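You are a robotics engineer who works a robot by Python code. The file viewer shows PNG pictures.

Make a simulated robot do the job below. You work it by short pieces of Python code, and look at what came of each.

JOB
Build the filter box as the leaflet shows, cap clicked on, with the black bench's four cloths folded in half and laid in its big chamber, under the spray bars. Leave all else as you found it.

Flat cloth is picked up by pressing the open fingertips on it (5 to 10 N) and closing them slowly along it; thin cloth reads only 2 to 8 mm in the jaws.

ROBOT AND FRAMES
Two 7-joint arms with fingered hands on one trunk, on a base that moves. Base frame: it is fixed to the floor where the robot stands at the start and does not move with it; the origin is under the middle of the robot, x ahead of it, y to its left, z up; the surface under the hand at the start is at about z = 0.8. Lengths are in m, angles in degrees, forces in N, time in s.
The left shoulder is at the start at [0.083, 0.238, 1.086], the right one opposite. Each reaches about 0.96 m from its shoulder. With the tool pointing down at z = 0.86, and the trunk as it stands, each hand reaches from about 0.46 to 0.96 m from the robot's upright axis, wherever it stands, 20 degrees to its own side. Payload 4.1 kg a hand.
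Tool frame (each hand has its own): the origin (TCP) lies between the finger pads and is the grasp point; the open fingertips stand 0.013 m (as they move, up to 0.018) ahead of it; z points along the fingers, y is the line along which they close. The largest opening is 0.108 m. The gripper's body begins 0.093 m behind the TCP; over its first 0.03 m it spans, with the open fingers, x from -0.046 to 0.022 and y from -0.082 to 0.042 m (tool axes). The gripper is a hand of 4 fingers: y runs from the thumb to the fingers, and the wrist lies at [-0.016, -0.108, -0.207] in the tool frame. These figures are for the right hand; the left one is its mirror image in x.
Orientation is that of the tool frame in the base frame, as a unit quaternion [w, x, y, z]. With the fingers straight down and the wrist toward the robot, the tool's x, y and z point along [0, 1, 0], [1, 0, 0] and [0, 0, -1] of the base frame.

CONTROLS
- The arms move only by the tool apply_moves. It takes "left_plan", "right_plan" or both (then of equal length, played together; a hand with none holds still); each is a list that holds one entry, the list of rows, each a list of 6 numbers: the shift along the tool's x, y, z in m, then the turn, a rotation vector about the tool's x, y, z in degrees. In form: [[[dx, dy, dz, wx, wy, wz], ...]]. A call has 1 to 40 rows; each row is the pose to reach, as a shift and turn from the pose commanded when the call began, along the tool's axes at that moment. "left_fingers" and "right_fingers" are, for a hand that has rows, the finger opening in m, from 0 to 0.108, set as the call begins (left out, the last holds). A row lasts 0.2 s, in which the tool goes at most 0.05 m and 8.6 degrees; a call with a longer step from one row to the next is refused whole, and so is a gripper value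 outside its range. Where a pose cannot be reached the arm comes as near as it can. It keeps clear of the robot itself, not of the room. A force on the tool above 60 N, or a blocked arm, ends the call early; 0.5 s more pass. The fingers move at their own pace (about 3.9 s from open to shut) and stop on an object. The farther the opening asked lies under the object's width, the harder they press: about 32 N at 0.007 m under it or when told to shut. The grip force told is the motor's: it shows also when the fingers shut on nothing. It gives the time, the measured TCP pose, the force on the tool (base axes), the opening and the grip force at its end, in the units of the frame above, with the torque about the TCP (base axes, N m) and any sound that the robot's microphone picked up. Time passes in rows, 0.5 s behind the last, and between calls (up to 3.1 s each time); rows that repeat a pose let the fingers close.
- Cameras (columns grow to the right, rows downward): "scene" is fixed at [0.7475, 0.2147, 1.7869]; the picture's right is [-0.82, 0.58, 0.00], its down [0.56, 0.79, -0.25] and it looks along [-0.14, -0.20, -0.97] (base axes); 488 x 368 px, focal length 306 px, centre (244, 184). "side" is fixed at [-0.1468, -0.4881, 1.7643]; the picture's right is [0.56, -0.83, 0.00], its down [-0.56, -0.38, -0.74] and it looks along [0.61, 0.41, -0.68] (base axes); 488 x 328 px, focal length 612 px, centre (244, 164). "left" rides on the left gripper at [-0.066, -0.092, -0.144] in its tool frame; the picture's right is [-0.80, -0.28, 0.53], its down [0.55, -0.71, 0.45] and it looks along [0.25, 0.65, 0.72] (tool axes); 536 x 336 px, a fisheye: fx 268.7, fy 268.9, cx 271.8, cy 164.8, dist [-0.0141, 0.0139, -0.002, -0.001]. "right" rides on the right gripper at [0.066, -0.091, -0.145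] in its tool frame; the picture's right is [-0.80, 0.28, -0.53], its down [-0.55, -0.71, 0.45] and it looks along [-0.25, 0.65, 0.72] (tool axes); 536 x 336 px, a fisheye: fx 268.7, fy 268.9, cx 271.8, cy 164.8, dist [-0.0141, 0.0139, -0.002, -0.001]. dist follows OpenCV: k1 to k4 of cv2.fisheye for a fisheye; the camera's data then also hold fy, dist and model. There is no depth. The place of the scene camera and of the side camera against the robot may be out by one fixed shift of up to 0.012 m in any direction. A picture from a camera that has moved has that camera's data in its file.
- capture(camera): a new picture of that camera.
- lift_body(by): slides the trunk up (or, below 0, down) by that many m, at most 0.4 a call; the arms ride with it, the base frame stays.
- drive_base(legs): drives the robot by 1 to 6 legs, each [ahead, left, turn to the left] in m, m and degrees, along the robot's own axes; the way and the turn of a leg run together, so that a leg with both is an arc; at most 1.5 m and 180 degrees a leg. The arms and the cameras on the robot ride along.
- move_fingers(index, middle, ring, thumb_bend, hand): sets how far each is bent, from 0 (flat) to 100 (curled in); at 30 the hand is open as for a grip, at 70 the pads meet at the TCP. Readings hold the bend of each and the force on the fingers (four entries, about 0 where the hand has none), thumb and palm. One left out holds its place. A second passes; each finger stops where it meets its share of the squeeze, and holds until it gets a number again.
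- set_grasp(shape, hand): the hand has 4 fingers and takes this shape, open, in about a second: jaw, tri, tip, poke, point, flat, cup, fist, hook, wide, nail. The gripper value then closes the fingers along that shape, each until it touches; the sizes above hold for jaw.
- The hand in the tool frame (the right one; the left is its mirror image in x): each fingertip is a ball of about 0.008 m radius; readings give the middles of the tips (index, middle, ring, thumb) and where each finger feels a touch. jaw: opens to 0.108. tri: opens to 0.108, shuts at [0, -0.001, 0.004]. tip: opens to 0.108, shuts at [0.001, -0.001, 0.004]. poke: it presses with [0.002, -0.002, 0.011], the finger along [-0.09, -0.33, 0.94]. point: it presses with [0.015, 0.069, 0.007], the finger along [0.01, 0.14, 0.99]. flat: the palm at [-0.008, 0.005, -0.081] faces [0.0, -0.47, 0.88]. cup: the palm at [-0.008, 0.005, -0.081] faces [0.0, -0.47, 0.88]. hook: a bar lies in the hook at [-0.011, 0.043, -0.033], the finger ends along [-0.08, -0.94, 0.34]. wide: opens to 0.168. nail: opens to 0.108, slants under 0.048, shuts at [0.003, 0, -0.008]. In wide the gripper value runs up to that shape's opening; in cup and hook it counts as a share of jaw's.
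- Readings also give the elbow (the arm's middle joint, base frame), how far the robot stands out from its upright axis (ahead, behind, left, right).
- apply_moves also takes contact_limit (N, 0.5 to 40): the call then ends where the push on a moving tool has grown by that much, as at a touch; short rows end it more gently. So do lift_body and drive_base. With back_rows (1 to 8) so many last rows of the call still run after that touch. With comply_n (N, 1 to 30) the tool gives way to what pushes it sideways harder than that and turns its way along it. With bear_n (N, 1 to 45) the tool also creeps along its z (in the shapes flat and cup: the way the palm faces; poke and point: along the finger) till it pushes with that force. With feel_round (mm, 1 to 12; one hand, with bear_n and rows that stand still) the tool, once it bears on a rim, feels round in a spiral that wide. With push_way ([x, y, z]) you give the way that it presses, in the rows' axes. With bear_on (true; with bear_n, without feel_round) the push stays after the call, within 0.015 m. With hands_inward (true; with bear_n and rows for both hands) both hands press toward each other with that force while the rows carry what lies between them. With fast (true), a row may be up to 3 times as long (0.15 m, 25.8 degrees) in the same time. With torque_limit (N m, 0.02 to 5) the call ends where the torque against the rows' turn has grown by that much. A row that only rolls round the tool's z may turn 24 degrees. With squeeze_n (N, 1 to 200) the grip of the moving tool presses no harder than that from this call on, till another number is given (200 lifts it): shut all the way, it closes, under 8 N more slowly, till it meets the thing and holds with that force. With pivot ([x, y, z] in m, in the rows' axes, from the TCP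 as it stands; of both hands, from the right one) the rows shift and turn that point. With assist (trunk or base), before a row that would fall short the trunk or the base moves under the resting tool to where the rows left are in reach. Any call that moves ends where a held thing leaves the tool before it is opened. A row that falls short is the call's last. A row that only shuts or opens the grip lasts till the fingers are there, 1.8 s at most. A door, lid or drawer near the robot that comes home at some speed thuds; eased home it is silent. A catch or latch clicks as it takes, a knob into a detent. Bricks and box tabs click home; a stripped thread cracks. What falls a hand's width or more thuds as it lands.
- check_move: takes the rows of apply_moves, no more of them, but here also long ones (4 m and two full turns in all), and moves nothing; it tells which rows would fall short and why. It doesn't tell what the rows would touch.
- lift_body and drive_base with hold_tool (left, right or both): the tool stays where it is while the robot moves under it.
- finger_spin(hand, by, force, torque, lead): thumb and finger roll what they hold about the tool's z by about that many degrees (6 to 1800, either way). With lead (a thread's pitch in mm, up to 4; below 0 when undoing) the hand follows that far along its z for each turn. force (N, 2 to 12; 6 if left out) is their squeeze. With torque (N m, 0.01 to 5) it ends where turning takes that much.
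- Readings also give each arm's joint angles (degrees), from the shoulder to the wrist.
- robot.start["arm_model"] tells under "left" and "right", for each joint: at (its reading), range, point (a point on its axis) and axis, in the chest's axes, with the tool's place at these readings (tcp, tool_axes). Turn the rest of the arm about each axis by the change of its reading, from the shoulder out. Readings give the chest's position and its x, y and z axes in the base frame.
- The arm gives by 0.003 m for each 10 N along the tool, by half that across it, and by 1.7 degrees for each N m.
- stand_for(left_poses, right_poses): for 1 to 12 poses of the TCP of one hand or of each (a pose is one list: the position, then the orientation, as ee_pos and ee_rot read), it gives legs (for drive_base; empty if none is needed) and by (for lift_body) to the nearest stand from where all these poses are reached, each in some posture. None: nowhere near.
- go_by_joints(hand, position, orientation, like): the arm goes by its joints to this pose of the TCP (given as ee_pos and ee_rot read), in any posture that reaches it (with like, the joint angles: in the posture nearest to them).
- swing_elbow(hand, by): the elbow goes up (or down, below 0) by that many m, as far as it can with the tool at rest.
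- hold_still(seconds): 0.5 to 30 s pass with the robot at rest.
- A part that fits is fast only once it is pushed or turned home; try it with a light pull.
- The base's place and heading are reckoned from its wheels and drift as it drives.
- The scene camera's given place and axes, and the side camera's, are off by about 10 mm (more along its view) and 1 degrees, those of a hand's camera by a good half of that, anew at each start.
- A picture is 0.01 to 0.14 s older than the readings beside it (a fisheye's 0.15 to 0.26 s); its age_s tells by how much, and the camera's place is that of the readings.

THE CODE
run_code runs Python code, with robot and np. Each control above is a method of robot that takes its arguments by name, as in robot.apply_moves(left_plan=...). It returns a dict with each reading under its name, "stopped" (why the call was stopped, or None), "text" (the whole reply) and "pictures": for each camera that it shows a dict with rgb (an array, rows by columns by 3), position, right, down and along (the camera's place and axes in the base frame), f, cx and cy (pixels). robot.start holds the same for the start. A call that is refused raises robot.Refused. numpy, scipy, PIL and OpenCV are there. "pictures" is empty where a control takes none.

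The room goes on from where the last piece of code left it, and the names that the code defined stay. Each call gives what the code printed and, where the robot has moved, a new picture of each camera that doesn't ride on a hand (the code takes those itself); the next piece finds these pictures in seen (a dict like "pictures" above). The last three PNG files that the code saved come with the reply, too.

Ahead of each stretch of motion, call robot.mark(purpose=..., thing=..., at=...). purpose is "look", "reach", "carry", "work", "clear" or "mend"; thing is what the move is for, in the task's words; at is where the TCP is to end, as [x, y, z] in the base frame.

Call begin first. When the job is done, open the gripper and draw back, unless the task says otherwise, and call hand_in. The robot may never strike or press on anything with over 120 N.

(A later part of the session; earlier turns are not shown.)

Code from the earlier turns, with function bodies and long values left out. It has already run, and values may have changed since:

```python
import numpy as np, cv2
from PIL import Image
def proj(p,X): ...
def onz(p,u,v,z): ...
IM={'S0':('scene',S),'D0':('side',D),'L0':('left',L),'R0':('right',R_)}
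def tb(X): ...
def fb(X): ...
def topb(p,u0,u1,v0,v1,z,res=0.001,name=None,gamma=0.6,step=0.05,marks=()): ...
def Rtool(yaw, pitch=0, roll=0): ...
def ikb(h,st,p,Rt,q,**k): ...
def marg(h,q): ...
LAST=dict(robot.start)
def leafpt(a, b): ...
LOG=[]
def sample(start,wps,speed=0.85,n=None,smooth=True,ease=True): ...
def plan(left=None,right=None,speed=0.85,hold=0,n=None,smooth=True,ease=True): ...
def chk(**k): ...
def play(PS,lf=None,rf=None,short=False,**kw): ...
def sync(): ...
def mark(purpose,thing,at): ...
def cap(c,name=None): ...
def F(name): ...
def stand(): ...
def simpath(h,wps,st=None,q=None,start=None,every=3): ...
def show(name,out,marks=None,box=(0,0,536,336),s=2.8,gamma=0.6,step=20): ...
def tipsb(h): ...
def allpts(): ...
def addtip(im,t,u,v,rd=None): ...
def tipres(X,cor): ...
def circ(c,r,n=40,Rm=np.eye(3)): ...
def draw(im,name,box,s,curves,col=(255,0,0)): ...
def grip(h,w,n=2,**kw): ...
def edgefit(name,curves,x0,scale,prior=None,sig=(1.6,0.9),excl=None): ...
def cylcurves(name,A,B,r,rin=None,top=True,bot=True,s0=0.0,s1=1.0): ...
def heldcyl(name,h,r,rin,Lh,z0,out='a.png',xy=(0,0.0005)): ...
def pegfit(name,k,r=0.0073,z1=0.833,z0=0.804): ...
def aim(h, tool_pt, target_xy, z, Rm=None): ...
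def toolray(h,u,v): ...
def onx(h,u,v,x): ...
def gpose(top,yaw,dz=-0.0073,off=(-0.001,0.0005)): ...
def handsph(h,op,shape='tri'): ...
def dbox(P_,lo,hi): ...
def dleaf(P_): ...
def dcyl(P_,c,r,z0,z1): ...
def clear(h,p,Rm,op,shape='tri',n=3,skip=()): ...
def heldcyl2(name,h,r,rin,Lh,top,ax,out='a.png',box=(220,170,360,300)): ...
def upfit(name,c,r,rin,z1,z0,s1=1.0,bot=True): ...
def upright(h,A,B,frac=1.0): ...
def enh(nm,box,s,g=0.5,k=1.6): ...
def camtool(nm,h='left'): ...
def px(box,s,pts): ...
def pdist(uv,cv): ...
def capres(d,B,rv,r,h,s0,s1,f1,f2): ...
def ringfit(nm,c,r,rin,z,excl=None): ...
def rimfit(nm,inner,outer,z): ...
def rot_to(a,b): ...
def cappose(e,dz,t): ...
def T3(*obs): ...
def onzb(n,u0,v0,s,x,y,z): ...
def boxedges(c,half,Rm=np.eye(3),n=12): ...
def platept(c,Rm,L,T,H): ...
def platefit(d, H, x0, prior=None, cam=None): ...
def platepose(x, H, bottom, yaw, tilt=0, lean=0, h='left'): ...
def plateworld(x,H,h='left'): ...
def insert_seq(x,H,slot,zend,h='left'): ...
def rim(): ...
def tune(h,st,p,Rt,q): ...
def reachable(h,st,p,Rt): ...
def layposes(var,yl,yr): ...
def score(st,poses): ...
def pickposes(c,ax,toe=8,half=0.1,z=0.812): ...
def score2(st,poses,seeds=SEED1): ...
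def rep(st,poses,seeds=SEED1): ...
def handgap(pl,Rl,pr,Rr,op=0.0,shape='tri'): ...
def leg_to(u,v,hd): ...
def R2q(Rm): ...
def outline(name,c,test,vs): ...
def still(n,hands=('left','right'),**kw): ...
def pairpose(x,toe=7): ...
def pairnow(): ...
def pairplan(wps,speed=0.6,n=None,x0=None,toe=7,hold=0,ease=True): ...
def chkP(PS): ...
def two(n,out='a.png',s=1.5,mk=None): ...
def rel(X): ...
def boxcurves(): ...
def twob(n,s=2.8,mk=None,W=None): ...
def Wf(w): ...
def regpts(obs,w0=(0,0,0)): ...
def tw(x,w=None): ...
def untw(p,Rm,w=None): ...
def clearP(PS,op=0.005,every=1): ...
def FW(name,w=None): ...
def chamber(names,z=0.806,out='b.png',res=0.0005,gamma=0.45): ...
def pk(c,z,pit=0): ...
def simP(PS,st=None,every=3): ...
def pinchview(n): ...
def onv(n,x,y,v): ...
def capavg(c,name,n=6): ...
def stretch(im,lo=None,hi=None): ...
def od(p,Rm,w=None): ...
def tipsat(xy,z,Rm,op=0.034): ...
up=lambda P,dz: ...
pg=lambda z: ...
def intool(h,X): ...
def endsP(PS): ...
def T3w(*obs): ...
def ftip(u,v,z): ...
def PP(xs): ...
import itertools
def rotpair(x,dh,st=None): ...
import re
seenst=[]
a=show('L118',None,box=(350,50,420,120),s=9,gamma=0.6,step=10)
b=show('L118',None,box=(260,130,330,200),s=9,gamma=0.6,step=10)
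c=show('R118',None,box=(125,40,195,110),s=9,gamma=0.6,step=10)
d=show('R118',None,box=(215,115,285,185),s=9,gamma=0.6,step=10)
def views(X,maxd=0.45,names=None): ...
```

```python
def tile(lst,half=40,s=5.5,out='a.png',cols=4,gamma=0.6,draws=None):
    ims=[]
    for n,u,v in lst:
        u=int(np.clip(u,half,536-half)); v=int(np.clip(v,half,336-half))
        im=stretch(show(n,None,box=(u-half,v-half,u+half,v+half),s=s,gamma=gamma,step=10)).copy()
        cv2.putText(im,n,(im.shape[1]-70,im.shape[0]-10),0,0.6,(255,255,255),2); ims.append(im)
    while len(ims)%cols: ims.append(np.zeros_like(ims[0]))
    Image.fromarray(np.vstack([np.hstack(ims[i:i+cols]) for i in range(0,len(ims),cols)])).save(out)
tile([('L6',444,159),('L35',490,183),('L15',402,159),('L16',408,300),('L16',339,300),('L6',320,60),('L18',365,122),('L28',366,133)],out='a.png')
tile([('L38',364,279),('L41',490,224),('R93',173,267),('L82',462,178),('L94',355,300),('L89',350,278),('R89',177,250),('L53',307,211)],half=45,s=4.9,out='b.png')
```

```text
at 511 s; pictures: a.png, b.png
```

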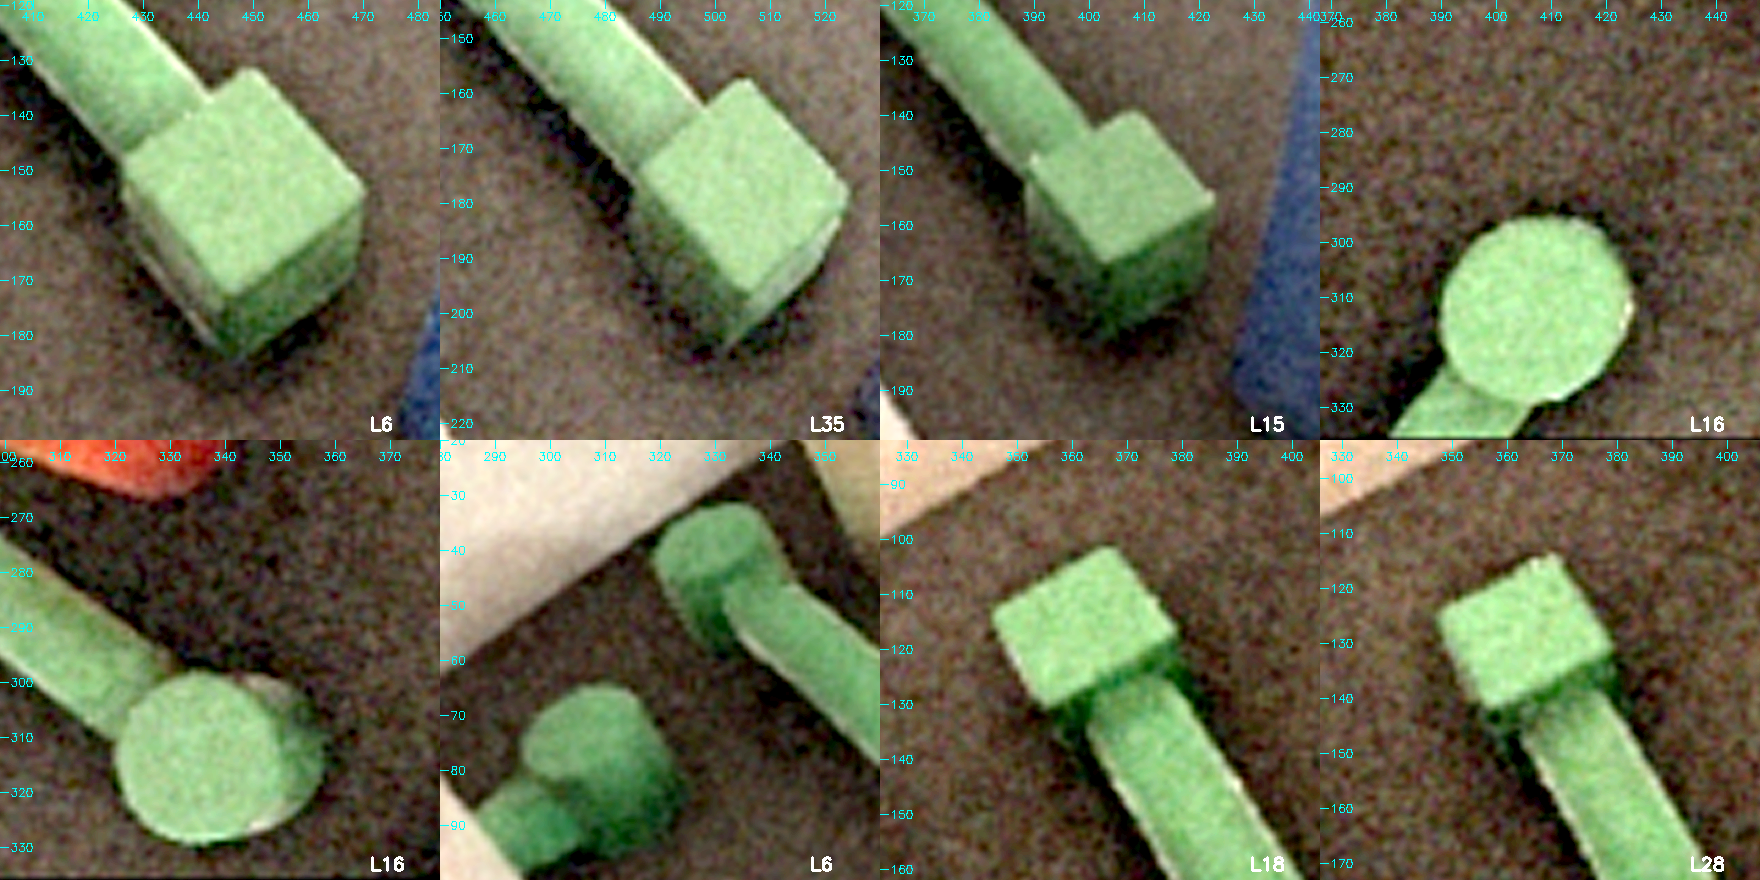

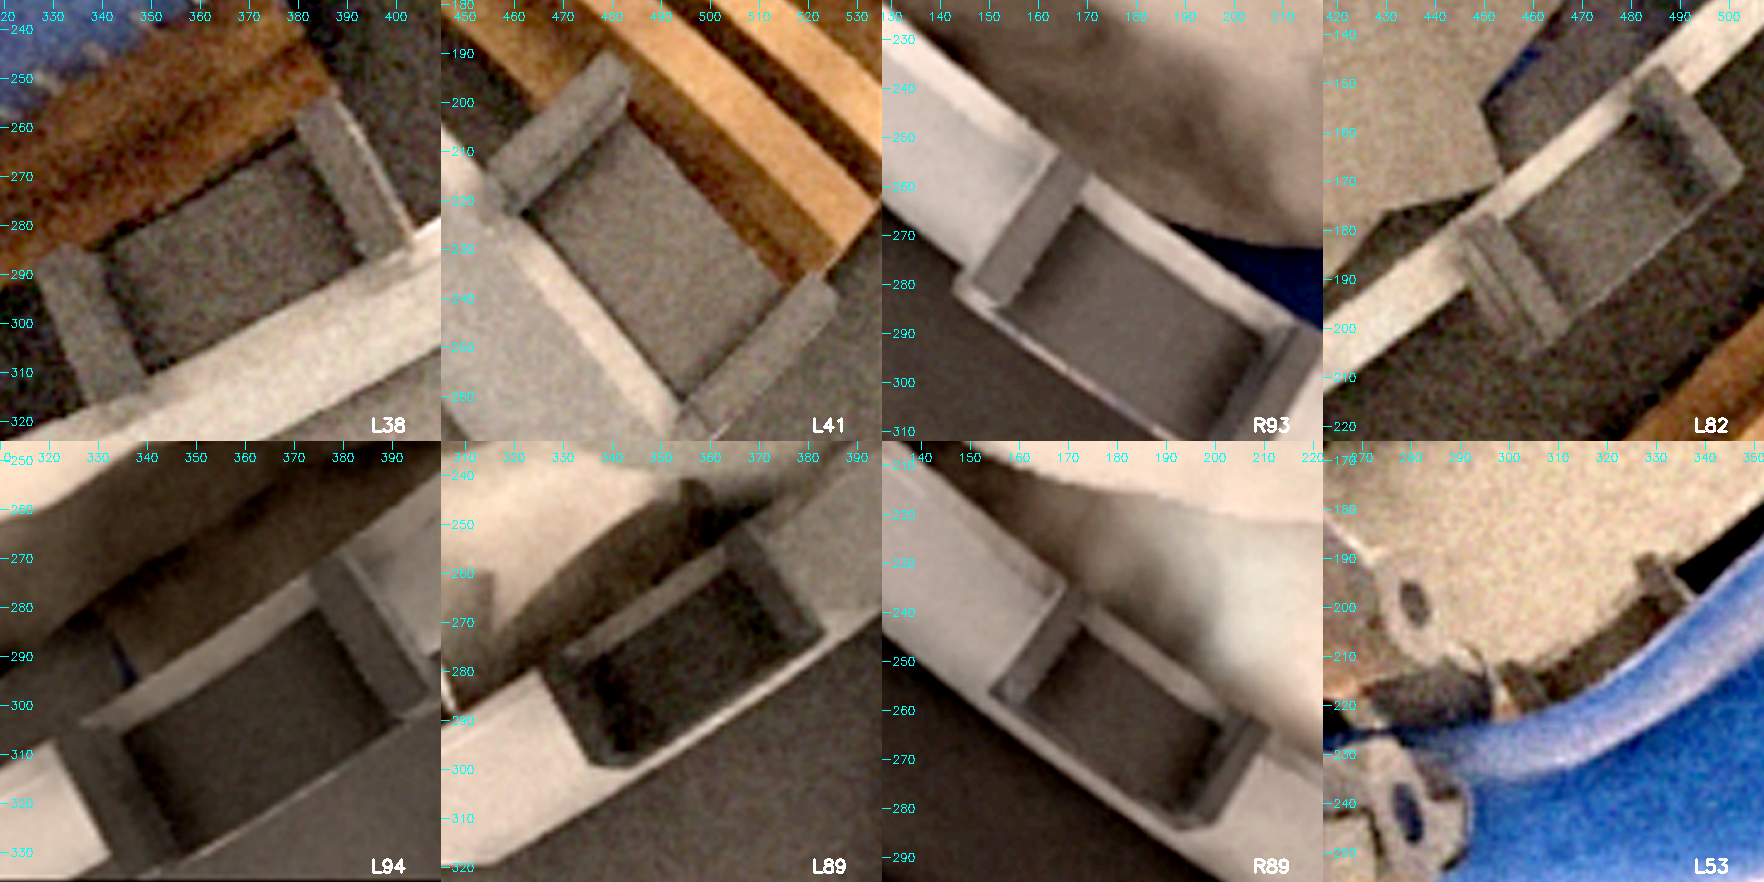

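```python
s=5.5
A={'c1':[(250,67),(305,77),(258,110)],'c2':[(366,187),(410,193),(336,198)],'c3':[(224,293),(312,291),(230,262)],'c4':[(122,160),(197,188),(148,158)],'b3':[(236,360),(287,350),(226,340)]}
for k,v in A.items():
    print(k,T3(('L6',404,119,s,*v[0]),('L35',450,143,s,*v[1]),('L15',362,119,s,*v[2])), [onzb(n,x0,y0,s,*p,0.80 if k[0]=='b' else 0.823) for (n,x0,y0),p in zip((('L6',404,119),('L35',450,143),('L15',362,119)),v)])
# round ends, top centres
print('b1rd',T3(('L16',368,256,s,1537-1320,309),('L6',280,20,s,712-440,535-440)))
print('b2rd',T3(('L16',299,256,s,199,757-440),('L6',280,20,s,582-440,730-440)))
for k,pts in {'b1':[(1440-1320,309),(1634-1320,309)],'b2':[(116,757-440),(283,757-440)]}.items():
    x0=368 if k=='b1' else 299
    a,b=[onzb('L16',x0,256,s,*p,0.823) for p in pts]; print(k,np.linalg.norm(a-b))
print('b2sq',[onzb('L18',325,82,s,x-880,y-440,0.823) for x,y in ((993,613),(1110,545),(1177,633),(1045,708))])
print('b2sq',[onzb('L28',326,93,s,x-1320,y-440,0.823) for x,y in ((1436,616),(1553,552),(1613,647),(1487,710))])
s=4.9
# far cradle floor corners
for n,x0,y0,off,pts in (('L38',319,234,(0,0),[(100,252),(297,135),(370,258),(150,378)]),('L41',445,179,(441,0),[(622,118),(785,290),(685,397),(522,212)])):
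    for z in (0.895,0.9005):
        print(n,z,[onzb(n,x0,y0,s,x-off[0],y-off[1],z)[:2] for x,y in pts])
```

```text
c1 (array([0.5551, 0.3815, 0.8244]), 0.3) [array([0.5558, 0.3812, 0.823 ]), array([0.5556, 0.3804, 0.823 ]), array([0.556 , 0.3806, 0.823 ])]
c2 (array([0.5315, 0.3817, 0.8254]), 0.3) [array([0.5324, 0.3805, 0.823 ]), array([0.5319, 0.3806, 0.823 ]), array([0.5331, 0.3804, 0.823 ])]
c3 (array([0.5309, 0.4046, 0.8259]), 1.5) [array([0.5328, 0.4045, 0.823 ]), array([0.5313, 0.4025, 0.823 ]), array([0.5317, 0.4034, 0.823 ])]
c4 (array([0.5527, 0.4066, 0.8287]), 1.8) [array([0.556 , 0.4038, 0.823 ]), array([0.5539, 0.4058, 0.823 ]), array([0.5572, 0.4034, 0.823 ])]
b3 (array([0.5315, 0.4026, 0.8011]), 0.5) [array([0.5324, 0.4023, 0.8   ]), array([0.5314, 0.4018, 0.8   ]), array([0.5317, 0.4024, 0.8   ])]
b1rd (array([0.7401, 0.3924, 0.8244]), 0.7)
b2rd (array([0.7089, 0.4417, 0.8238]), 0.5)
b1 0.027294688127912387
b2 0.02629315500277591
b2sq [array([0.6974, 0.6505, 0.823 ]), array([0.7204, 0.6506, 0.823 ]), array([0.7207, 0.6266, 0.823 ]), array([0.6965, 0.6268, 0.823 ])]
b2sq [array([0.6962, 0.6498, 0.823 ]), array([0.7204, 0.6509, 0.823 ]), array([0.7199, 0.6265, 0.823 ]), array([0.6958, 0.6265, 0.823 ])]
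L38 0.895 [array([0.4049, 0.4484]), array([0.3789, 0.4478]), array([0.378 , 0.4645]), array([0.4053, 0.4648])]
L38 0.9005 [array([0.4034, 0.4499]), array([0.3784, 0.4493]), array([0.3775, 0.4654]), array([0.4039, 0.4657])]
L41 0.895 [array([0.4043, 0.4482]), array([0.3774, 0.4477]), array([0.3771, 0.4634]), array([0.4045, 0.464 ])]
L41 0.9005 [array([0.4031, 0.4504]), array([0.3772, 0.4499]), array([0.377, 0.465]), array([0.4034, 0.4656])]
at 511 s; pictures: none, as the robot has not moved
```

```python
s=9
print('near top',T3w(('L118',260,130,s,197,222),('R118',125,40,s,322,190)))
print('near base',T3w(('L118',260,130,s,255,290),('R118',125,40,s,283,275)))
print('far top',T3w(('L118',350,50,s,283,200),('R118',215,115,s,373,250)))
print('far base',T3w(('L118',350,50,s,315,285),('R118',215,115,s,313,315)))
print('near pad +u+v',T3w(('L118',260,130,s,305,165),('R118',125,40,s,422,310)))
print('far pad -u+v',T3w(('L118',350,50,s,180,315),('R118',215,115,s,273,192)))
def onzw(n,x0,y0,s,x,y,z): return tb(onz(FW(n),x0+x/s,y0+y/s,z)).round(4)
print('near pad -u+v',onzw('L118',260,130,s,140,300,0.90),'far pad +u+v',onzw('R118',215,115,s,435,328,0.90))
s=4.9
for n,x0,y0,off,pts in (('R93',128,222,(882,0),[(1078,205),(1265,338),(1003,305)]),('L94',310,246,(0,441),[(122,735),(315,605),(403,720),(185,838)]),('R89',132,205,(882,441),[(1078,622),(1222,725),(1168,812),(1022,705)])):
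    print(n,[onzw(n,x0,y0,s,x-off[0],y-off[1],0.8995)[:2] for x,y in pts])
def rectview(n,c,hw=0.035,z=0.9005,res=0.00016,w=True,marks=()):
    return stretch(topb(FW(n) if w else F(n),c[0]-hw,c[0]+hw,c[1]-hw,c[1]+hw,z,res,None,gamma=0.6,step=0.01,marks=marks))
ims=[rectview('R117',(0.39,0.46)),rectview('R118',(0.39,0.46)),rectview('L38',(0.39,0.46),w=False),rectview('L41',(0.39,0.46),w=False)]
ims2=[rectview('L94',(0.248,0.46)),rectview('L116',(0.248,0.46)),rectview('R118',(0.39,0.657)),rectview('L118',(0.248,0.657))]
Image.fromarray(np.vstack([np.hstack(ims),np.hstack(ims2)])).save('a.png')
```

```text
near top (array([0.2477, 0.6637, 0.9139]), 0.2)
near base (array([0.2466, 0.665 , 0.8981]), 0.1)
far top (array([0.3879, 0.6656, 0.9117]), 0.4)
far base (array([0.3883, 0.6671, 0.8961]), 0.4)
near pad +u+v (array([0.2599, 0.6809, 0.8945]), 0.2)
far pad -u+v (array([0.375 , 0.6809, 0.8946]), 0.2)
near pad -u+v [0.234  0.6746 0.9   ] far pad +u+v [0.4015 0.6748 0.9   ]
R93 [array([0.3769, 0.4649]), array([0.4031, 0.4647]), array([0.3763, 0.4503])]
L94 [array([0.2344, 0.4663]), array([0.2597, 0.4665]), array([0.2609, 0.4505]), array([0.235 , 0.4524])]
R89 [array([0.376 , 0.4646]), array([0.4022, 0.4649]), array([0.4021, 0.4489]), array([0.3762, 0.4492])]
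at 511 s; pictures: a.png
```

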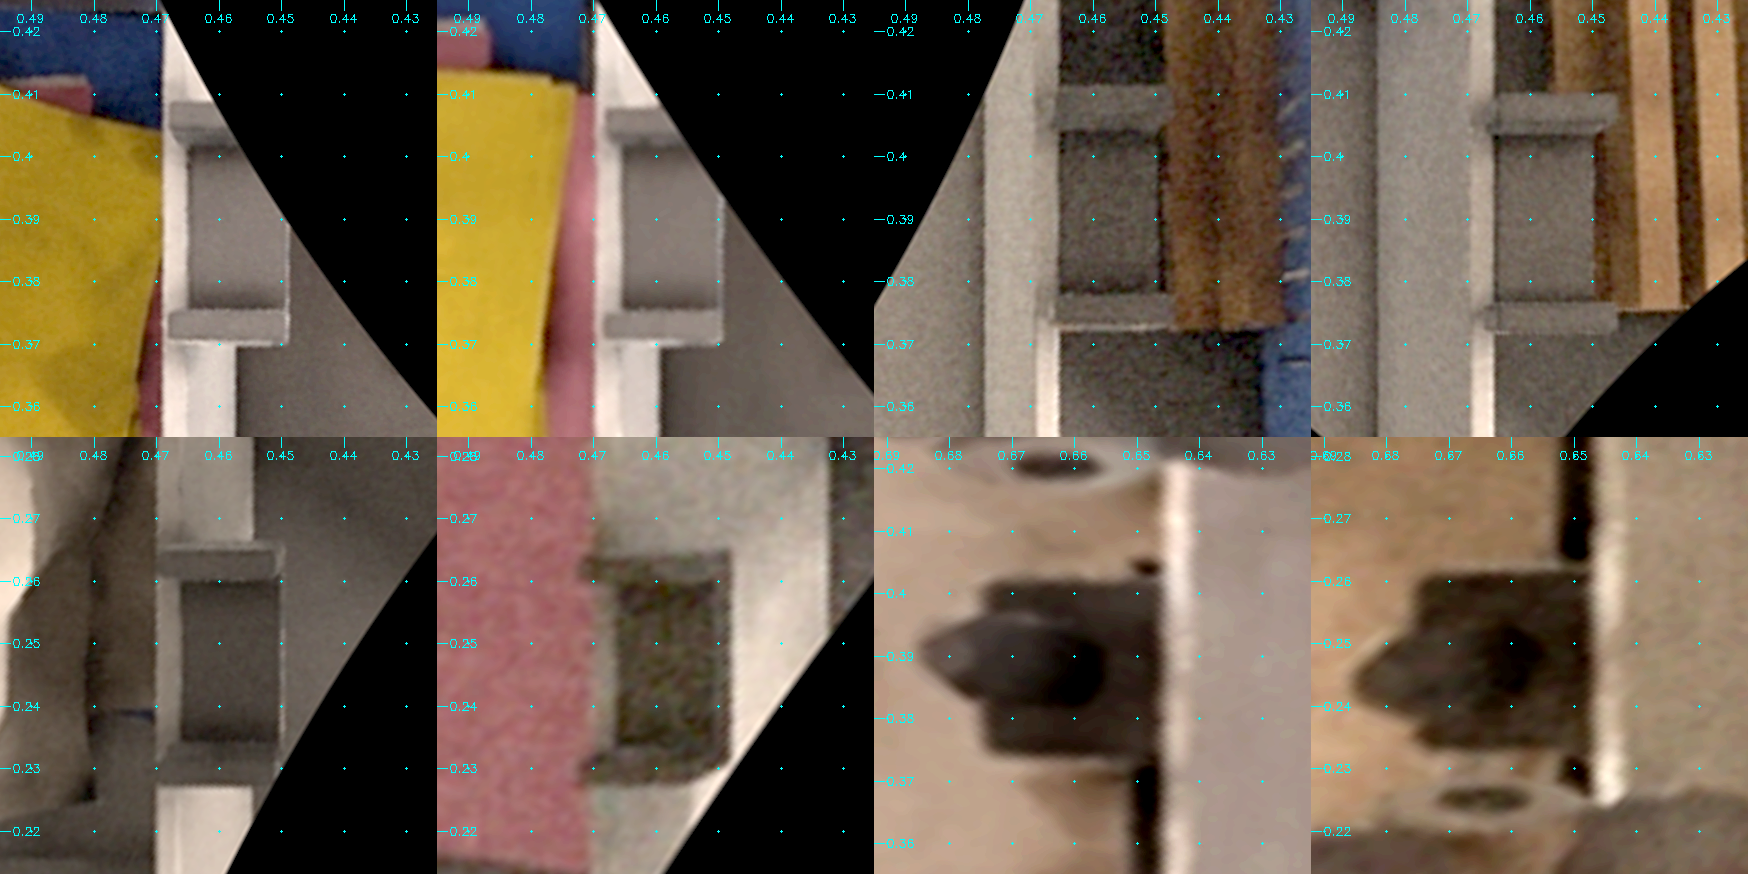

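```python
import time
def chainm(h,st,poses,q0):
    q=q0; m=99; out=[]
    for p,Rm in poses:
        q,ep,er,pts=ikb(h,st,p,Rm,q,it=22,null=0.4,margin=0.0)
        mm=marg(h,q) if ep<0.003 and er<1.5 else -100*ep-er
        m=min(m,mm); out.append((mm,q,pts))
    return m,out
def barpath(pick,y0,seat,y1,pit):
    P=[(np.array([*pick,0.815]),Rtool(y0,pit)),(np.array([*pick,0.96]),Rtool(y0,pit))]
    for s_ in (0.25,0.5,0.75,1.0):
        P.append((np.array([pick[0]+(seat-pick[0])*s_,pick[1]+(0.5615-pick[1])*s_,0.96]),Rtool(y0+(y1-y0)*s_,pit)))
    P.append((np.array([seat,0.5615,0.915]),Rtool(y1,pit))); return P
t0=time.time(); res=[]
q0=np.radians(LAST['right_joint angles'])
for u,v,hd,lf in itertools.product((-0.098,-0.04),(0.1,0.2),(35,50,70),(0.1,0.2,0.28)):
    st=(u,v,hd,lf); row=[]
    for P in (barpath((0.709,0.54),0,0.247,180,-6),barpath((0.709,0.54),0,0.389,180,-6),barpath((0.642,0.393),90,0.389,180,0),barpath((0.642,0.393),90,0.247,180,0)):
        if not all(reachable('right',st,*x) for x in P): row.append(-99); continue
        row.append(round(float(chainm('right',st,P,q0)[0]),1))
    res.append((st,row)); print(st,row)
    if time.time()-t0>200: break
```

```text
(-0.098, 0.1, 35, 0.1) [-99, -99, 10.4, 29.2]
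(-0.098, 0.1, 35, 0.2) [-99, -99, -99, 25.8]
(-0.098, 0.1, 35, 0.28) [-99, -99, -99, 18.5]
(-0.098, 0.1, 50, 0.1) [23.5, 23.5, 21.9, 34.1]
(-0.098, 0.1, 50, 0.2) [-99, -99, 25.7, 37.6]
(-0.098, 0.1, 50, 0.28) [-99, -99, 27.6, 39.6]
(-0.098, 0.1, 70, 0.1) [13.2, 13.2, 26.2, 28.8]
(-0.098, 0.1, 70, 0.2) [22.3, 22.3, 30.8, 31.8]
(-0.098, 0.1, 70, 0.28) [22.9, 22.9, 33.8, 37.3]
(-0.098, 0.2, 35, 0.1) [26.4, 24.7, 22.6, 35.4]
(-0.098, 0.2, 35, 0.2) [-99, -99, 26.4, 38.7]
(-0.098, 0.2, 35, 0.28) [-99, -99, 28.2, 38.8]
(-0.098, 0.2, 50, 0.1) [14.2, 14.2, 27.0, 27.9]
(-0.098, 0.2, 50, 0.2) [23.5, 23.5, 31.0, 31.0]
(-0.098, 0.2, 50, 0.28) [20.8, 20.8, 33.3, 36.7]
(-0.098, 0.2, 70, 0.1) [13.1, 13.1, 29.0, 14.7]
(-0.098, 0.2, 70, 0.2) [15.8, 18.5, 34.4, 17.4]
(-0.098, 0.2, 70, 0.28) [21.4, 26.7, 38.1, 22.9]
(-0.04, 0.1, 35, 0.1) [-99, -99, 20.7, 29.6]
(-0.04, 0.1, 35, 0.2) [-99, -99, 21.5, 25.0]
(-0.04, 0.1, 35, 0.28) [-99, -99, -99, 19.2]
(-0.04, 0.1, 50, 0.1) [14.9, 14.9, 27.4, 33.7]
(-0.04, 0.1, 50, 0.2) [24.9, 24.9, 31.2, 37.3]
(-0.04, 0.1, 50, 0.28) [-99, -99, 33.3, 41.9]
(-0.04, 0.1, 70, 0.1) [4.9, 4.9, 28.6, 19.7]
(-0.04, 0.1, 70, 0.2) [14.1, 14.1, 31.4, 22.8]
(-0.04, 0.1, 70, 0.28) [23.8, 23.8, 36.8, 28.4]
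(-0.04, 0.2, 35, 0.1) [15.6, 15.6, 28.2, 31.5]
(-0.04, 0.2, 35, 0.2) [25.0, 25.0, 31.9, 34.9]
(-0.04, 0.2, 35, 0.28) [-99, -99, 33.8, 36.8]
(-0.04, 0.2, 50, 0.1) [5.9, 5.9, 28.8, 19.1]
(-0.04, 0.2, 50, 0.2) [15.3, 15.3, 32.1, 22.5]
(-0.04, 0.2, 50, 0.28) [24.9, 24.9, 37.8, 28.4]
(-0.04, 0.2, 70, 0.1) [5.5, 5.5, 21.2, 6.7]
(-0.04, 0.2, 70, 0.2) [9.6, 10.9, 23.6, 9.9]
(-0.04, 0.2, 70, 0.28) [15.9, 19.5, 28.5, 15.7]
at 511 s; pictures: none, as the robot has not moved
```

```python
Rf=Rtool(12,0)
flip=[(0.245,0.535,0.828),(0.245,0.553,0.829),(0.245,0.573,0.84),(0.245,0.589,0.853),(0.245,0.596,0.862),(0.245,0.59,0.90)]
for p in flip: print(p,clear('left',p,Rf,0.026,n=3,skip=('bench',)))
wp=[od((0.243,0.54,0.935),Rtool(25,0)),od((0.245,0.535,0.88),Rf)]+[od(p,Rf) for p in flip]
PS=plan(left=wp,speed=0.7); simP(PS,every=3); chkP(PS)
st=(-0.06,0.19,55,0.265)
q0=np.radians(LAST['right_joint angles'])
for nm,P in (('bar1',barpath((0.642,0.393),90,0.247,180,0)),('bar2',barpath((0.709,0.54),0,0.389,180,-6))):
    m,o=chainm('right',st,P,q0); print(nm,m)
    for mm,q,pts in o: print('   %.0f'%mm,np.degrees(q).round(),'elb',pts[3].round(2),'wr',pts[5].round(2))
ql=np.radians(LAST['left_joint angles'])
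for p,Rm in [((0.08,0.52,0.98),Rtool(60,15)),((0.06,0.50,0.96),Rtool(70,15)),((0.07,0.55,0.97),Rtool(70,20)),((0.05,0.56,0.95),Rtool(75,20)),((0.06,0.58,0.97),Rtool(60,20))]:
    m,o=chainm('left',st,[(np.array(p),Rm)],ql); print(p,'%.0f'%m,np.degrees(o[0][1]).round(),'elb',o[0][2][3].round(2),'wr',o[0][2][5].round(2),clear('left',p,Rm,0.026,n=2))
```

```text
(0.245, 0.535, 0.828) [(0.0125, 'boxN', 'thumb'), (0.0356, 'boxR', 'thumb'), (0.0399, 'cradles', 'thumb')]
(0.245, 0.553, 0.829) [(0.0129, 'boxN', 'thumb'), (0.041, 'manif', 'palm'), (0.0421, 'boxL', 'palm')]
(0.245, 0.573, 0.84) [(0.0161, 'boxN', 'thumb'), (0.0248, 'boxL', 'ring'), (0.0253, 'manif', 'palm')]
(0.245, 0.589, 0.853) [(0.011, 'boxL', 'ring'), (0.0123, 'manif', 'ring'), (0.0188, 'boxN', 'thumb')]
(0.245, 0.596, 0.862) [(0.0046, 'boxL', 'ring'), (0.0064, 'manif', 'ring'), (0.0207, 'boxN', 'thumb')]
(0.245, 0.59, 0.9) [(0.0248, 'manif', 'ring'), (0.027, 'boxL', 'middle'), (0.0327, 'boxN', 'thumb')]
left 0 [0.237 0.549 0.965] err 0.000 0.0 marg 12 [  33.   12.  -45.   97.   -9. -103.   76.] elb [-0.11  0.41  1.04]
left 3 [0.243 0.545 0.961] err 0.000 0.0 marg 22 [ 33.  18. -47. 102.   0. -93.  65.] elb [-0.14  0.44  1.05]
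left 6 [0.248 0.54  0.952] err 0.000 0.0 marg 33 [ 35.  25. -50. 104.  12. -82.  55.] elb [-0.17  0.47  1.07]
left 9 [0.252 0.535 0.936] err 0.000 0.0 marg 40 [ 37.  31. -54. 104.  25. -69.  43.] elb [-0.19  0.5   1.1 ]
left 12 [0.255 0.529 0.858] err 0.000 0.0 marg 50 [ 37.  32. -60.  94.  31. -52.  28.] elb [-0.19  0.5   1.09]
left 15 [0.255 0.59  0.863] err 0.000 0.0 marg 57 [ 42.  34. -60.  87.  41. -47.  22.] elb [-0.19  0.52  1.12]
left 17 [0.255 0.584 0.9  ] err 0.000 0.0 marg 51 [ 43.  36. -59.  93.  41. -51.  24.] elb [-0.19  0.53  1.13]
18 rows: every row is in reach
left 
bar1 27.796872150089584
   55 [ 13.  58. -32.  89.  73. -40. -24.] elb [0.49 0.01 1.14] wr [0.66 0.28 1.02]
   39 [ 13.  72. -27. 105.  77. -46. -12.] elb [ 0.52 -0.02  1.23] wr [0.66 0.28 1.17]
   32 [ 20.  70. -34. 112.  83. -51. -25.] elb [0.53 0.01 1.22] wr [0.6  0.34 1.17]
   28 [ 30.  63. -43. 116.  87. -58. -35.] elb [0.54 0.07 1.21] wr [0.53 0.41 1.17]
   28 [ 42.  54. -54. 116.  90. -64. -45.] elb [0.53 0.16 1.2 ] wr [0.45 0.49 1.17]
   34 [ 54.  41. -65. 110.  95. -69. -55.] elb [0.51 0.27 1.2 ] wr [0.36 0.58 1.17]
   38 [ 52.  39. -68. 106.  93. -65. -59.] elb [0.5  0.27 1.19] wr [0.36 0.58 1.12]
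bar2 24.029733361892934
   46 [ 36.  23. -21.  51.   4. -69.  73.] elb [0.42 0.26 1.08] wr [0.62 0.52 1.03]
   24 [ 37.  29. -17.  73.   9. -91.  69.] elb [0.45 0.24 1.1 ] wr [0.62 0.52 1.18]
   37 [ 29.  41. -27.  95.  30. -78.  42.] elb [0.48 0.15 1.11] wr [0.58 0.47 1.18]
   41 [ 33.  52. -38. 103.  57. -64.   8.] elb [0.52 0.13 1.16] wr [0.57 0.46 1.18]
   42 [ 43.  54. -49. 102.  84. -65. -34.] elb [0.54 0.16 1.2 ] wr [0.54 0.51 1.18]
   38 [ 55.  47. -61.  99. 100. -77. -70.] elb [0.53 0.24 1.23] wr [0.48 0.58 1.18]
   42 [ 54.  45. -65.  95.  98. -73. -74.] elb [0.52 0.25 1.21] wr [0.48 0.58 1.13]
(0.08, 0.52, 0.98) 7 [ -8.  14. -66. 137. -48. -94.  54.] elb [-0.29  0.39  0.97] wr [-0.01  0.39  1.15] [(0.0998, 'boxN', 'index'), (0.1173, 'boxR', 'index')]
(0.06, 0.5, 0.96) 12 [-14.  12. -67. 132. -58. -94.  61.] elb [-0.3   0.34  0.97] wr [-0.01  0.36  1.13] [(0.1039, 'boxN', 'index'), (0.1133, 'boxR', 'index')]
(0.07, 0.55, 0.97) 13 [ -9.  14. -62. 131. -55. -91.  62.] elb [-0.3   0.38  0.97] wr [-0.    0.39  1.13] [(0.1031, 'boxN', 'index'), (0.1257, 'boxL', 'index')]
(0.05, 0.56, 0.95) 15 [-12.  16. -60. 129. -57. -91.  67.] elb [-0.31  0.37  0.98] wr [-0.01  0.4   1.11] [(0.1099, 'boxN', 'index'), (0.1175, 'leftwall', 'middle')]
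(0.06, 0.58, 0.97) 8 [ -6.  25. -60. 136. -44. -85.  61.] elb [-0.34  0.44  0.99] wr [-0.04  0.44  1.13] [(0.0987, 'leftwall', 'middle'), (0.1088, 'boxN', 'index')]
at 511 s; pictures: scene, side
```

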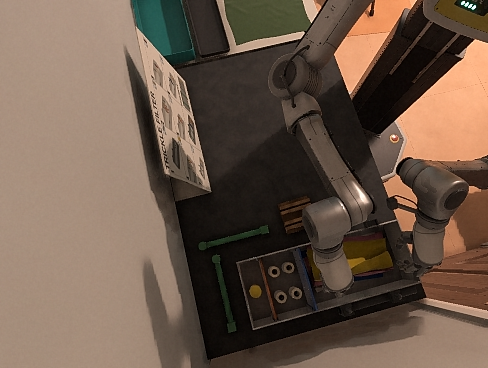

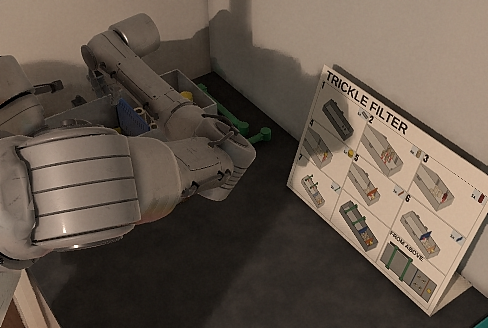

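```python
mark('mend','yellow cloth',(0.243,0.596,0.862))
Rf=Rtool(12,0)
wp=[od((0.24,0.54,0.925),Rtool(28,0)),od((0.243,0.534,0.875),Rf),od((0.243,0.534,0.829),Rf)]
PS=plan(left=wp,speed=0.8)
for i,x in enumerate(PS['left']):
    c=clear('left',*untw(*x),0.026,n=1,skip=('bench',))[0]
    if c[0]<0.02: print(i,c)
r=play(PS)
two(120); show('L120','L.png'); show('R120','R.png')
```

```text
11 (0.0147, 'boxN', 'thumb')
12 (0.011, 'boxN', 'thumb')
t 514.3 stopped: None
  TEXT: left joints allow a turn about the tool's z of: [100.0, -110.0]
  left p [0.2524 0.5291 0.8285] yaw 11.5 z [ 0.002 -0.001 -1.   ] F [ 1.8 -0.2 -0.1] T [-0.02  0.15 -0.01] open 0.0258 grip 0.0 [0.1, 0.1, 0.0, 0.0, 0.0, 0.0]
    q [31.7, 26.7, -53.8, 90.8, 28.7, -52.4, 20.6] elbow [-0.196  0.463  1.06 ] tips [[-0.0094, 0.0209, 0.0041], [0.009, 0.02, 0.0043], [0.0257, -0.0079, -0.0592], [0.0007, -0.0218, 0.0026]] chest z 1.3461
at 514 s; pictures: scene, side, a.png, L.png, R.png
```

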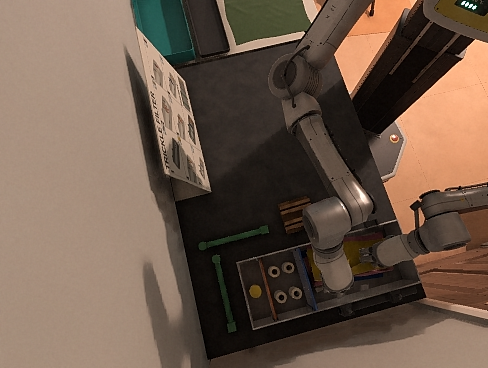

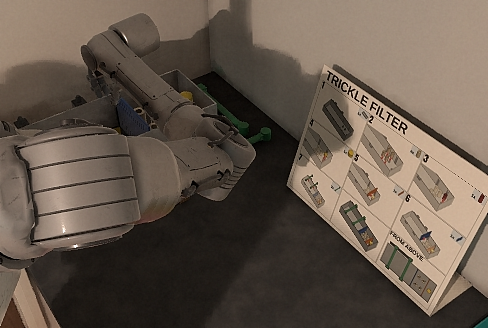

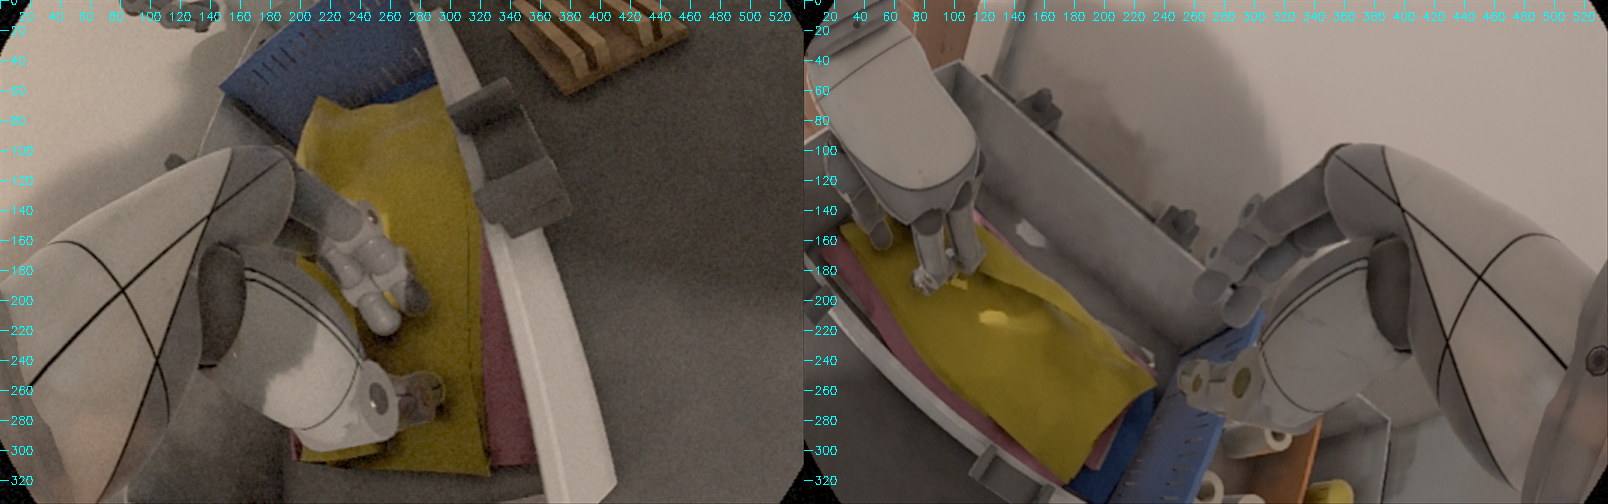

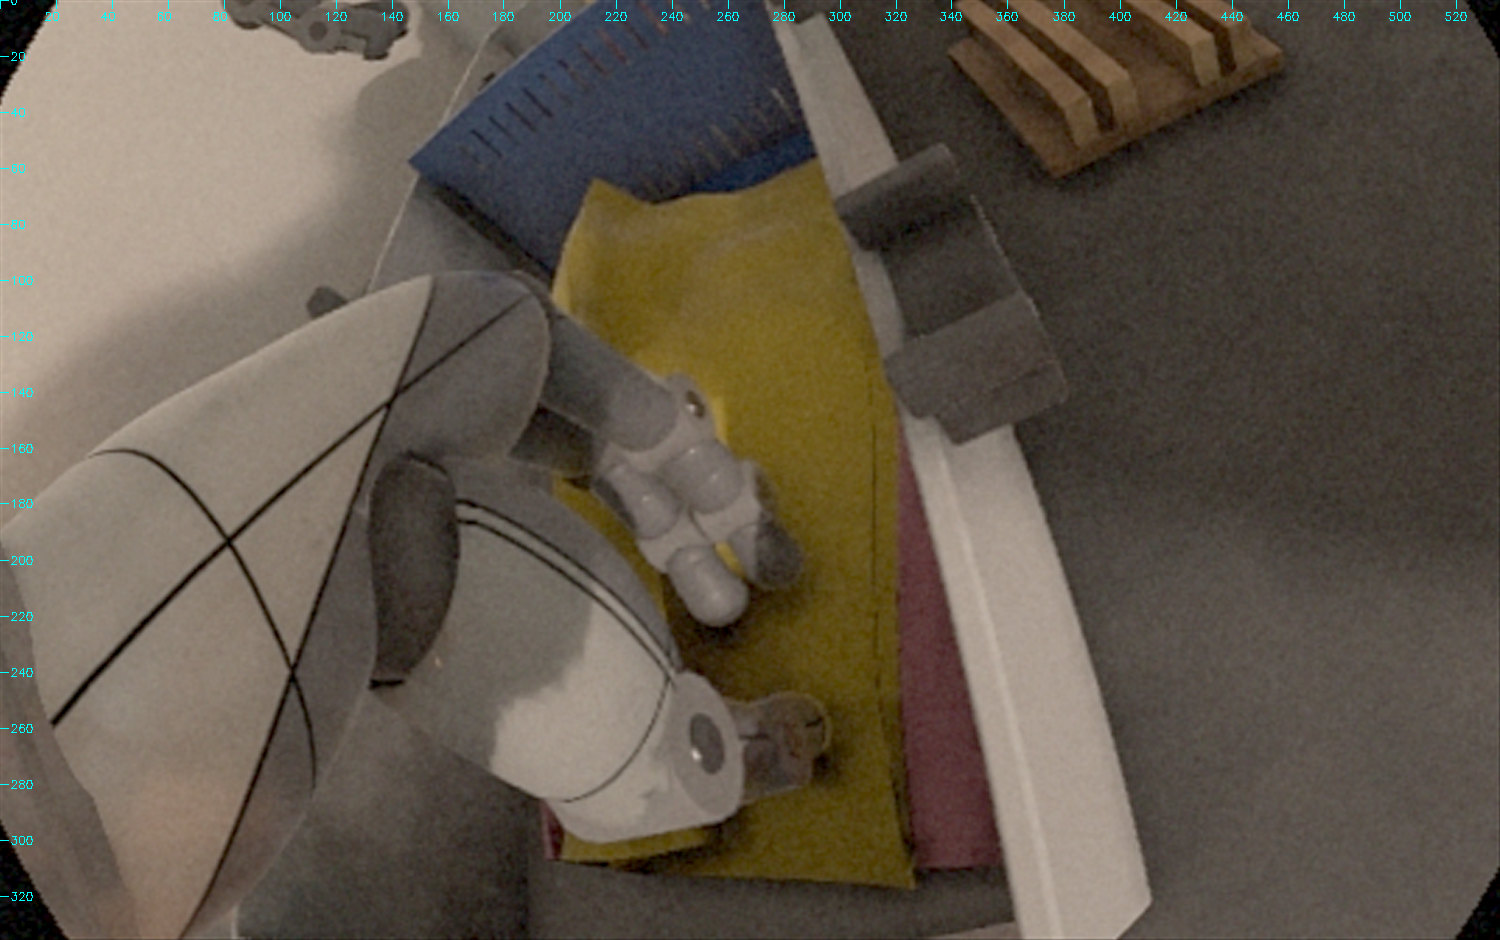

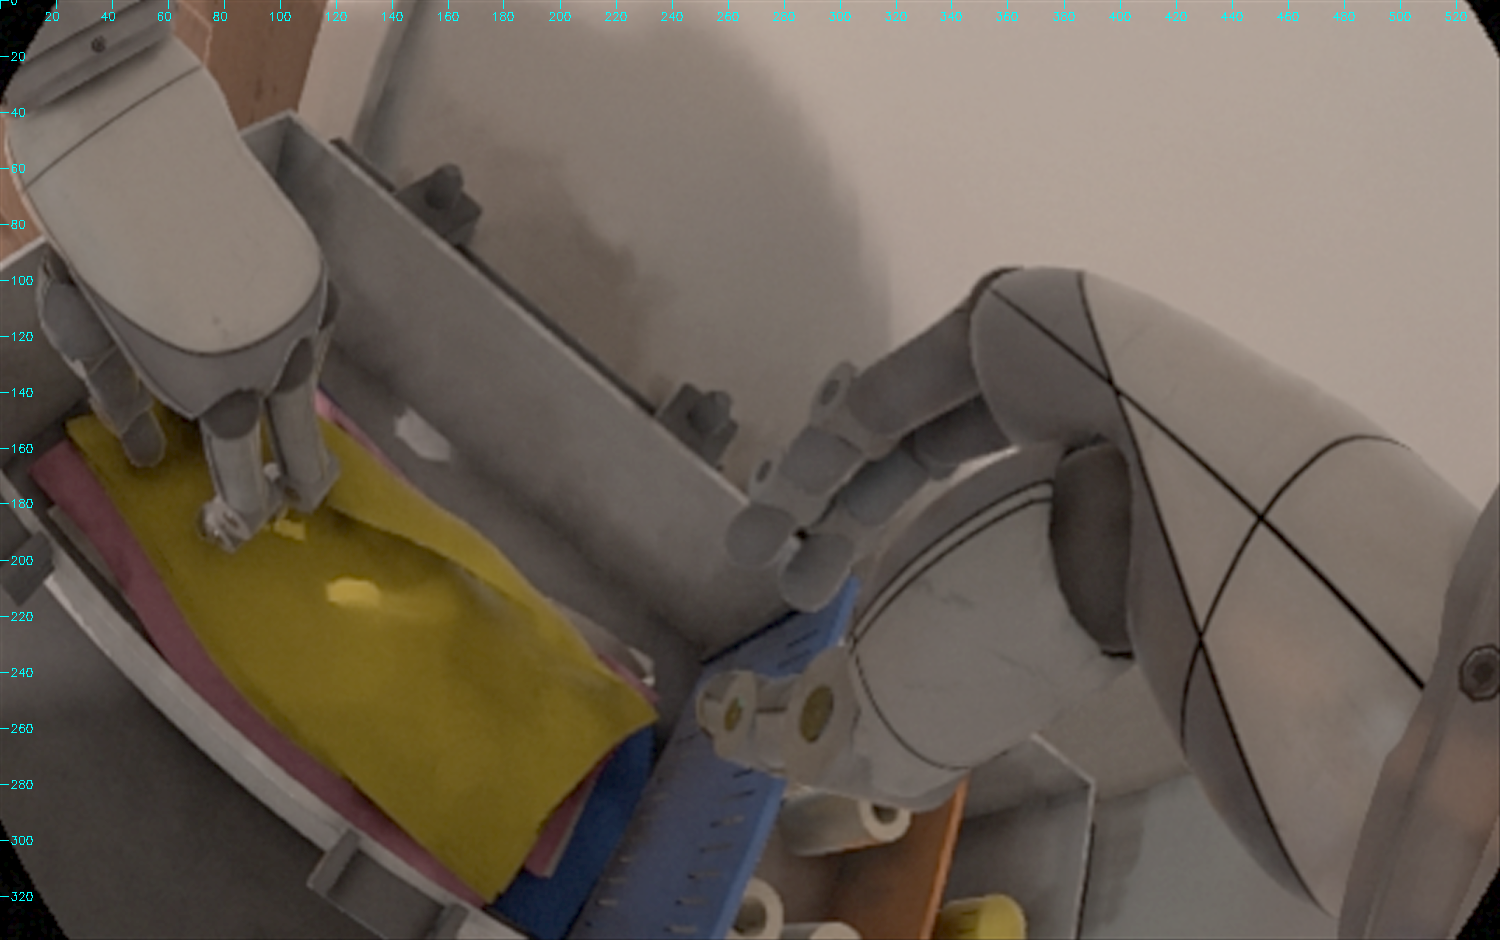

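```python
wp=[od(p,Rf) for p in [(0.243,0.554,0.829),(0.243,0.574,0.839),(0.243,0.59,0.851),(0.243,0.599,0.856)]]
PS=plan(left=wp,n=9,hold=1)
PS2=sample(wp[-1],[od((0.243,0.593,0.89),Rf),od((0.225,0.56,0.945),Rtool(20,0))],0.6)
r=play({'left':PS['left']+PS2})
two(121); show('L121','L.png'); show('R121','R.png'); chamber(['L121','R121'],z=0.82,gamma=0.5)
```

```text
t 518.3 stopped: None
  TEXT: left joints allow a turn about the tool's z of: [200.0, -100.0]
  left p [0.2343 0.5551 0.9452] yaw 19.2 z [ 0.002 -0.001 -1.   ] F [ 1.   0.1 -0.6] T [ 0.03  0.06 -0.03] open 0.0258 grip 0.1 [0.0, 0.1, 0.0, 0.1, 0.0, 0.0]
    q [36.0, 33.7, -49.0, 105.9, 31.1, -67.4, 31.5] elbow [-0.212  0.504  1.098] tips [[-0.0094, 0.0209, 0.0041], [0.009, 0.02, 0.0043], [0.0257, -0.0079, -0.0592], [0.0007, -0.0218, 0.0026]] chest z 1.3454
at 518 s; pictures: scene, side, L.png, R.png, b.png
```

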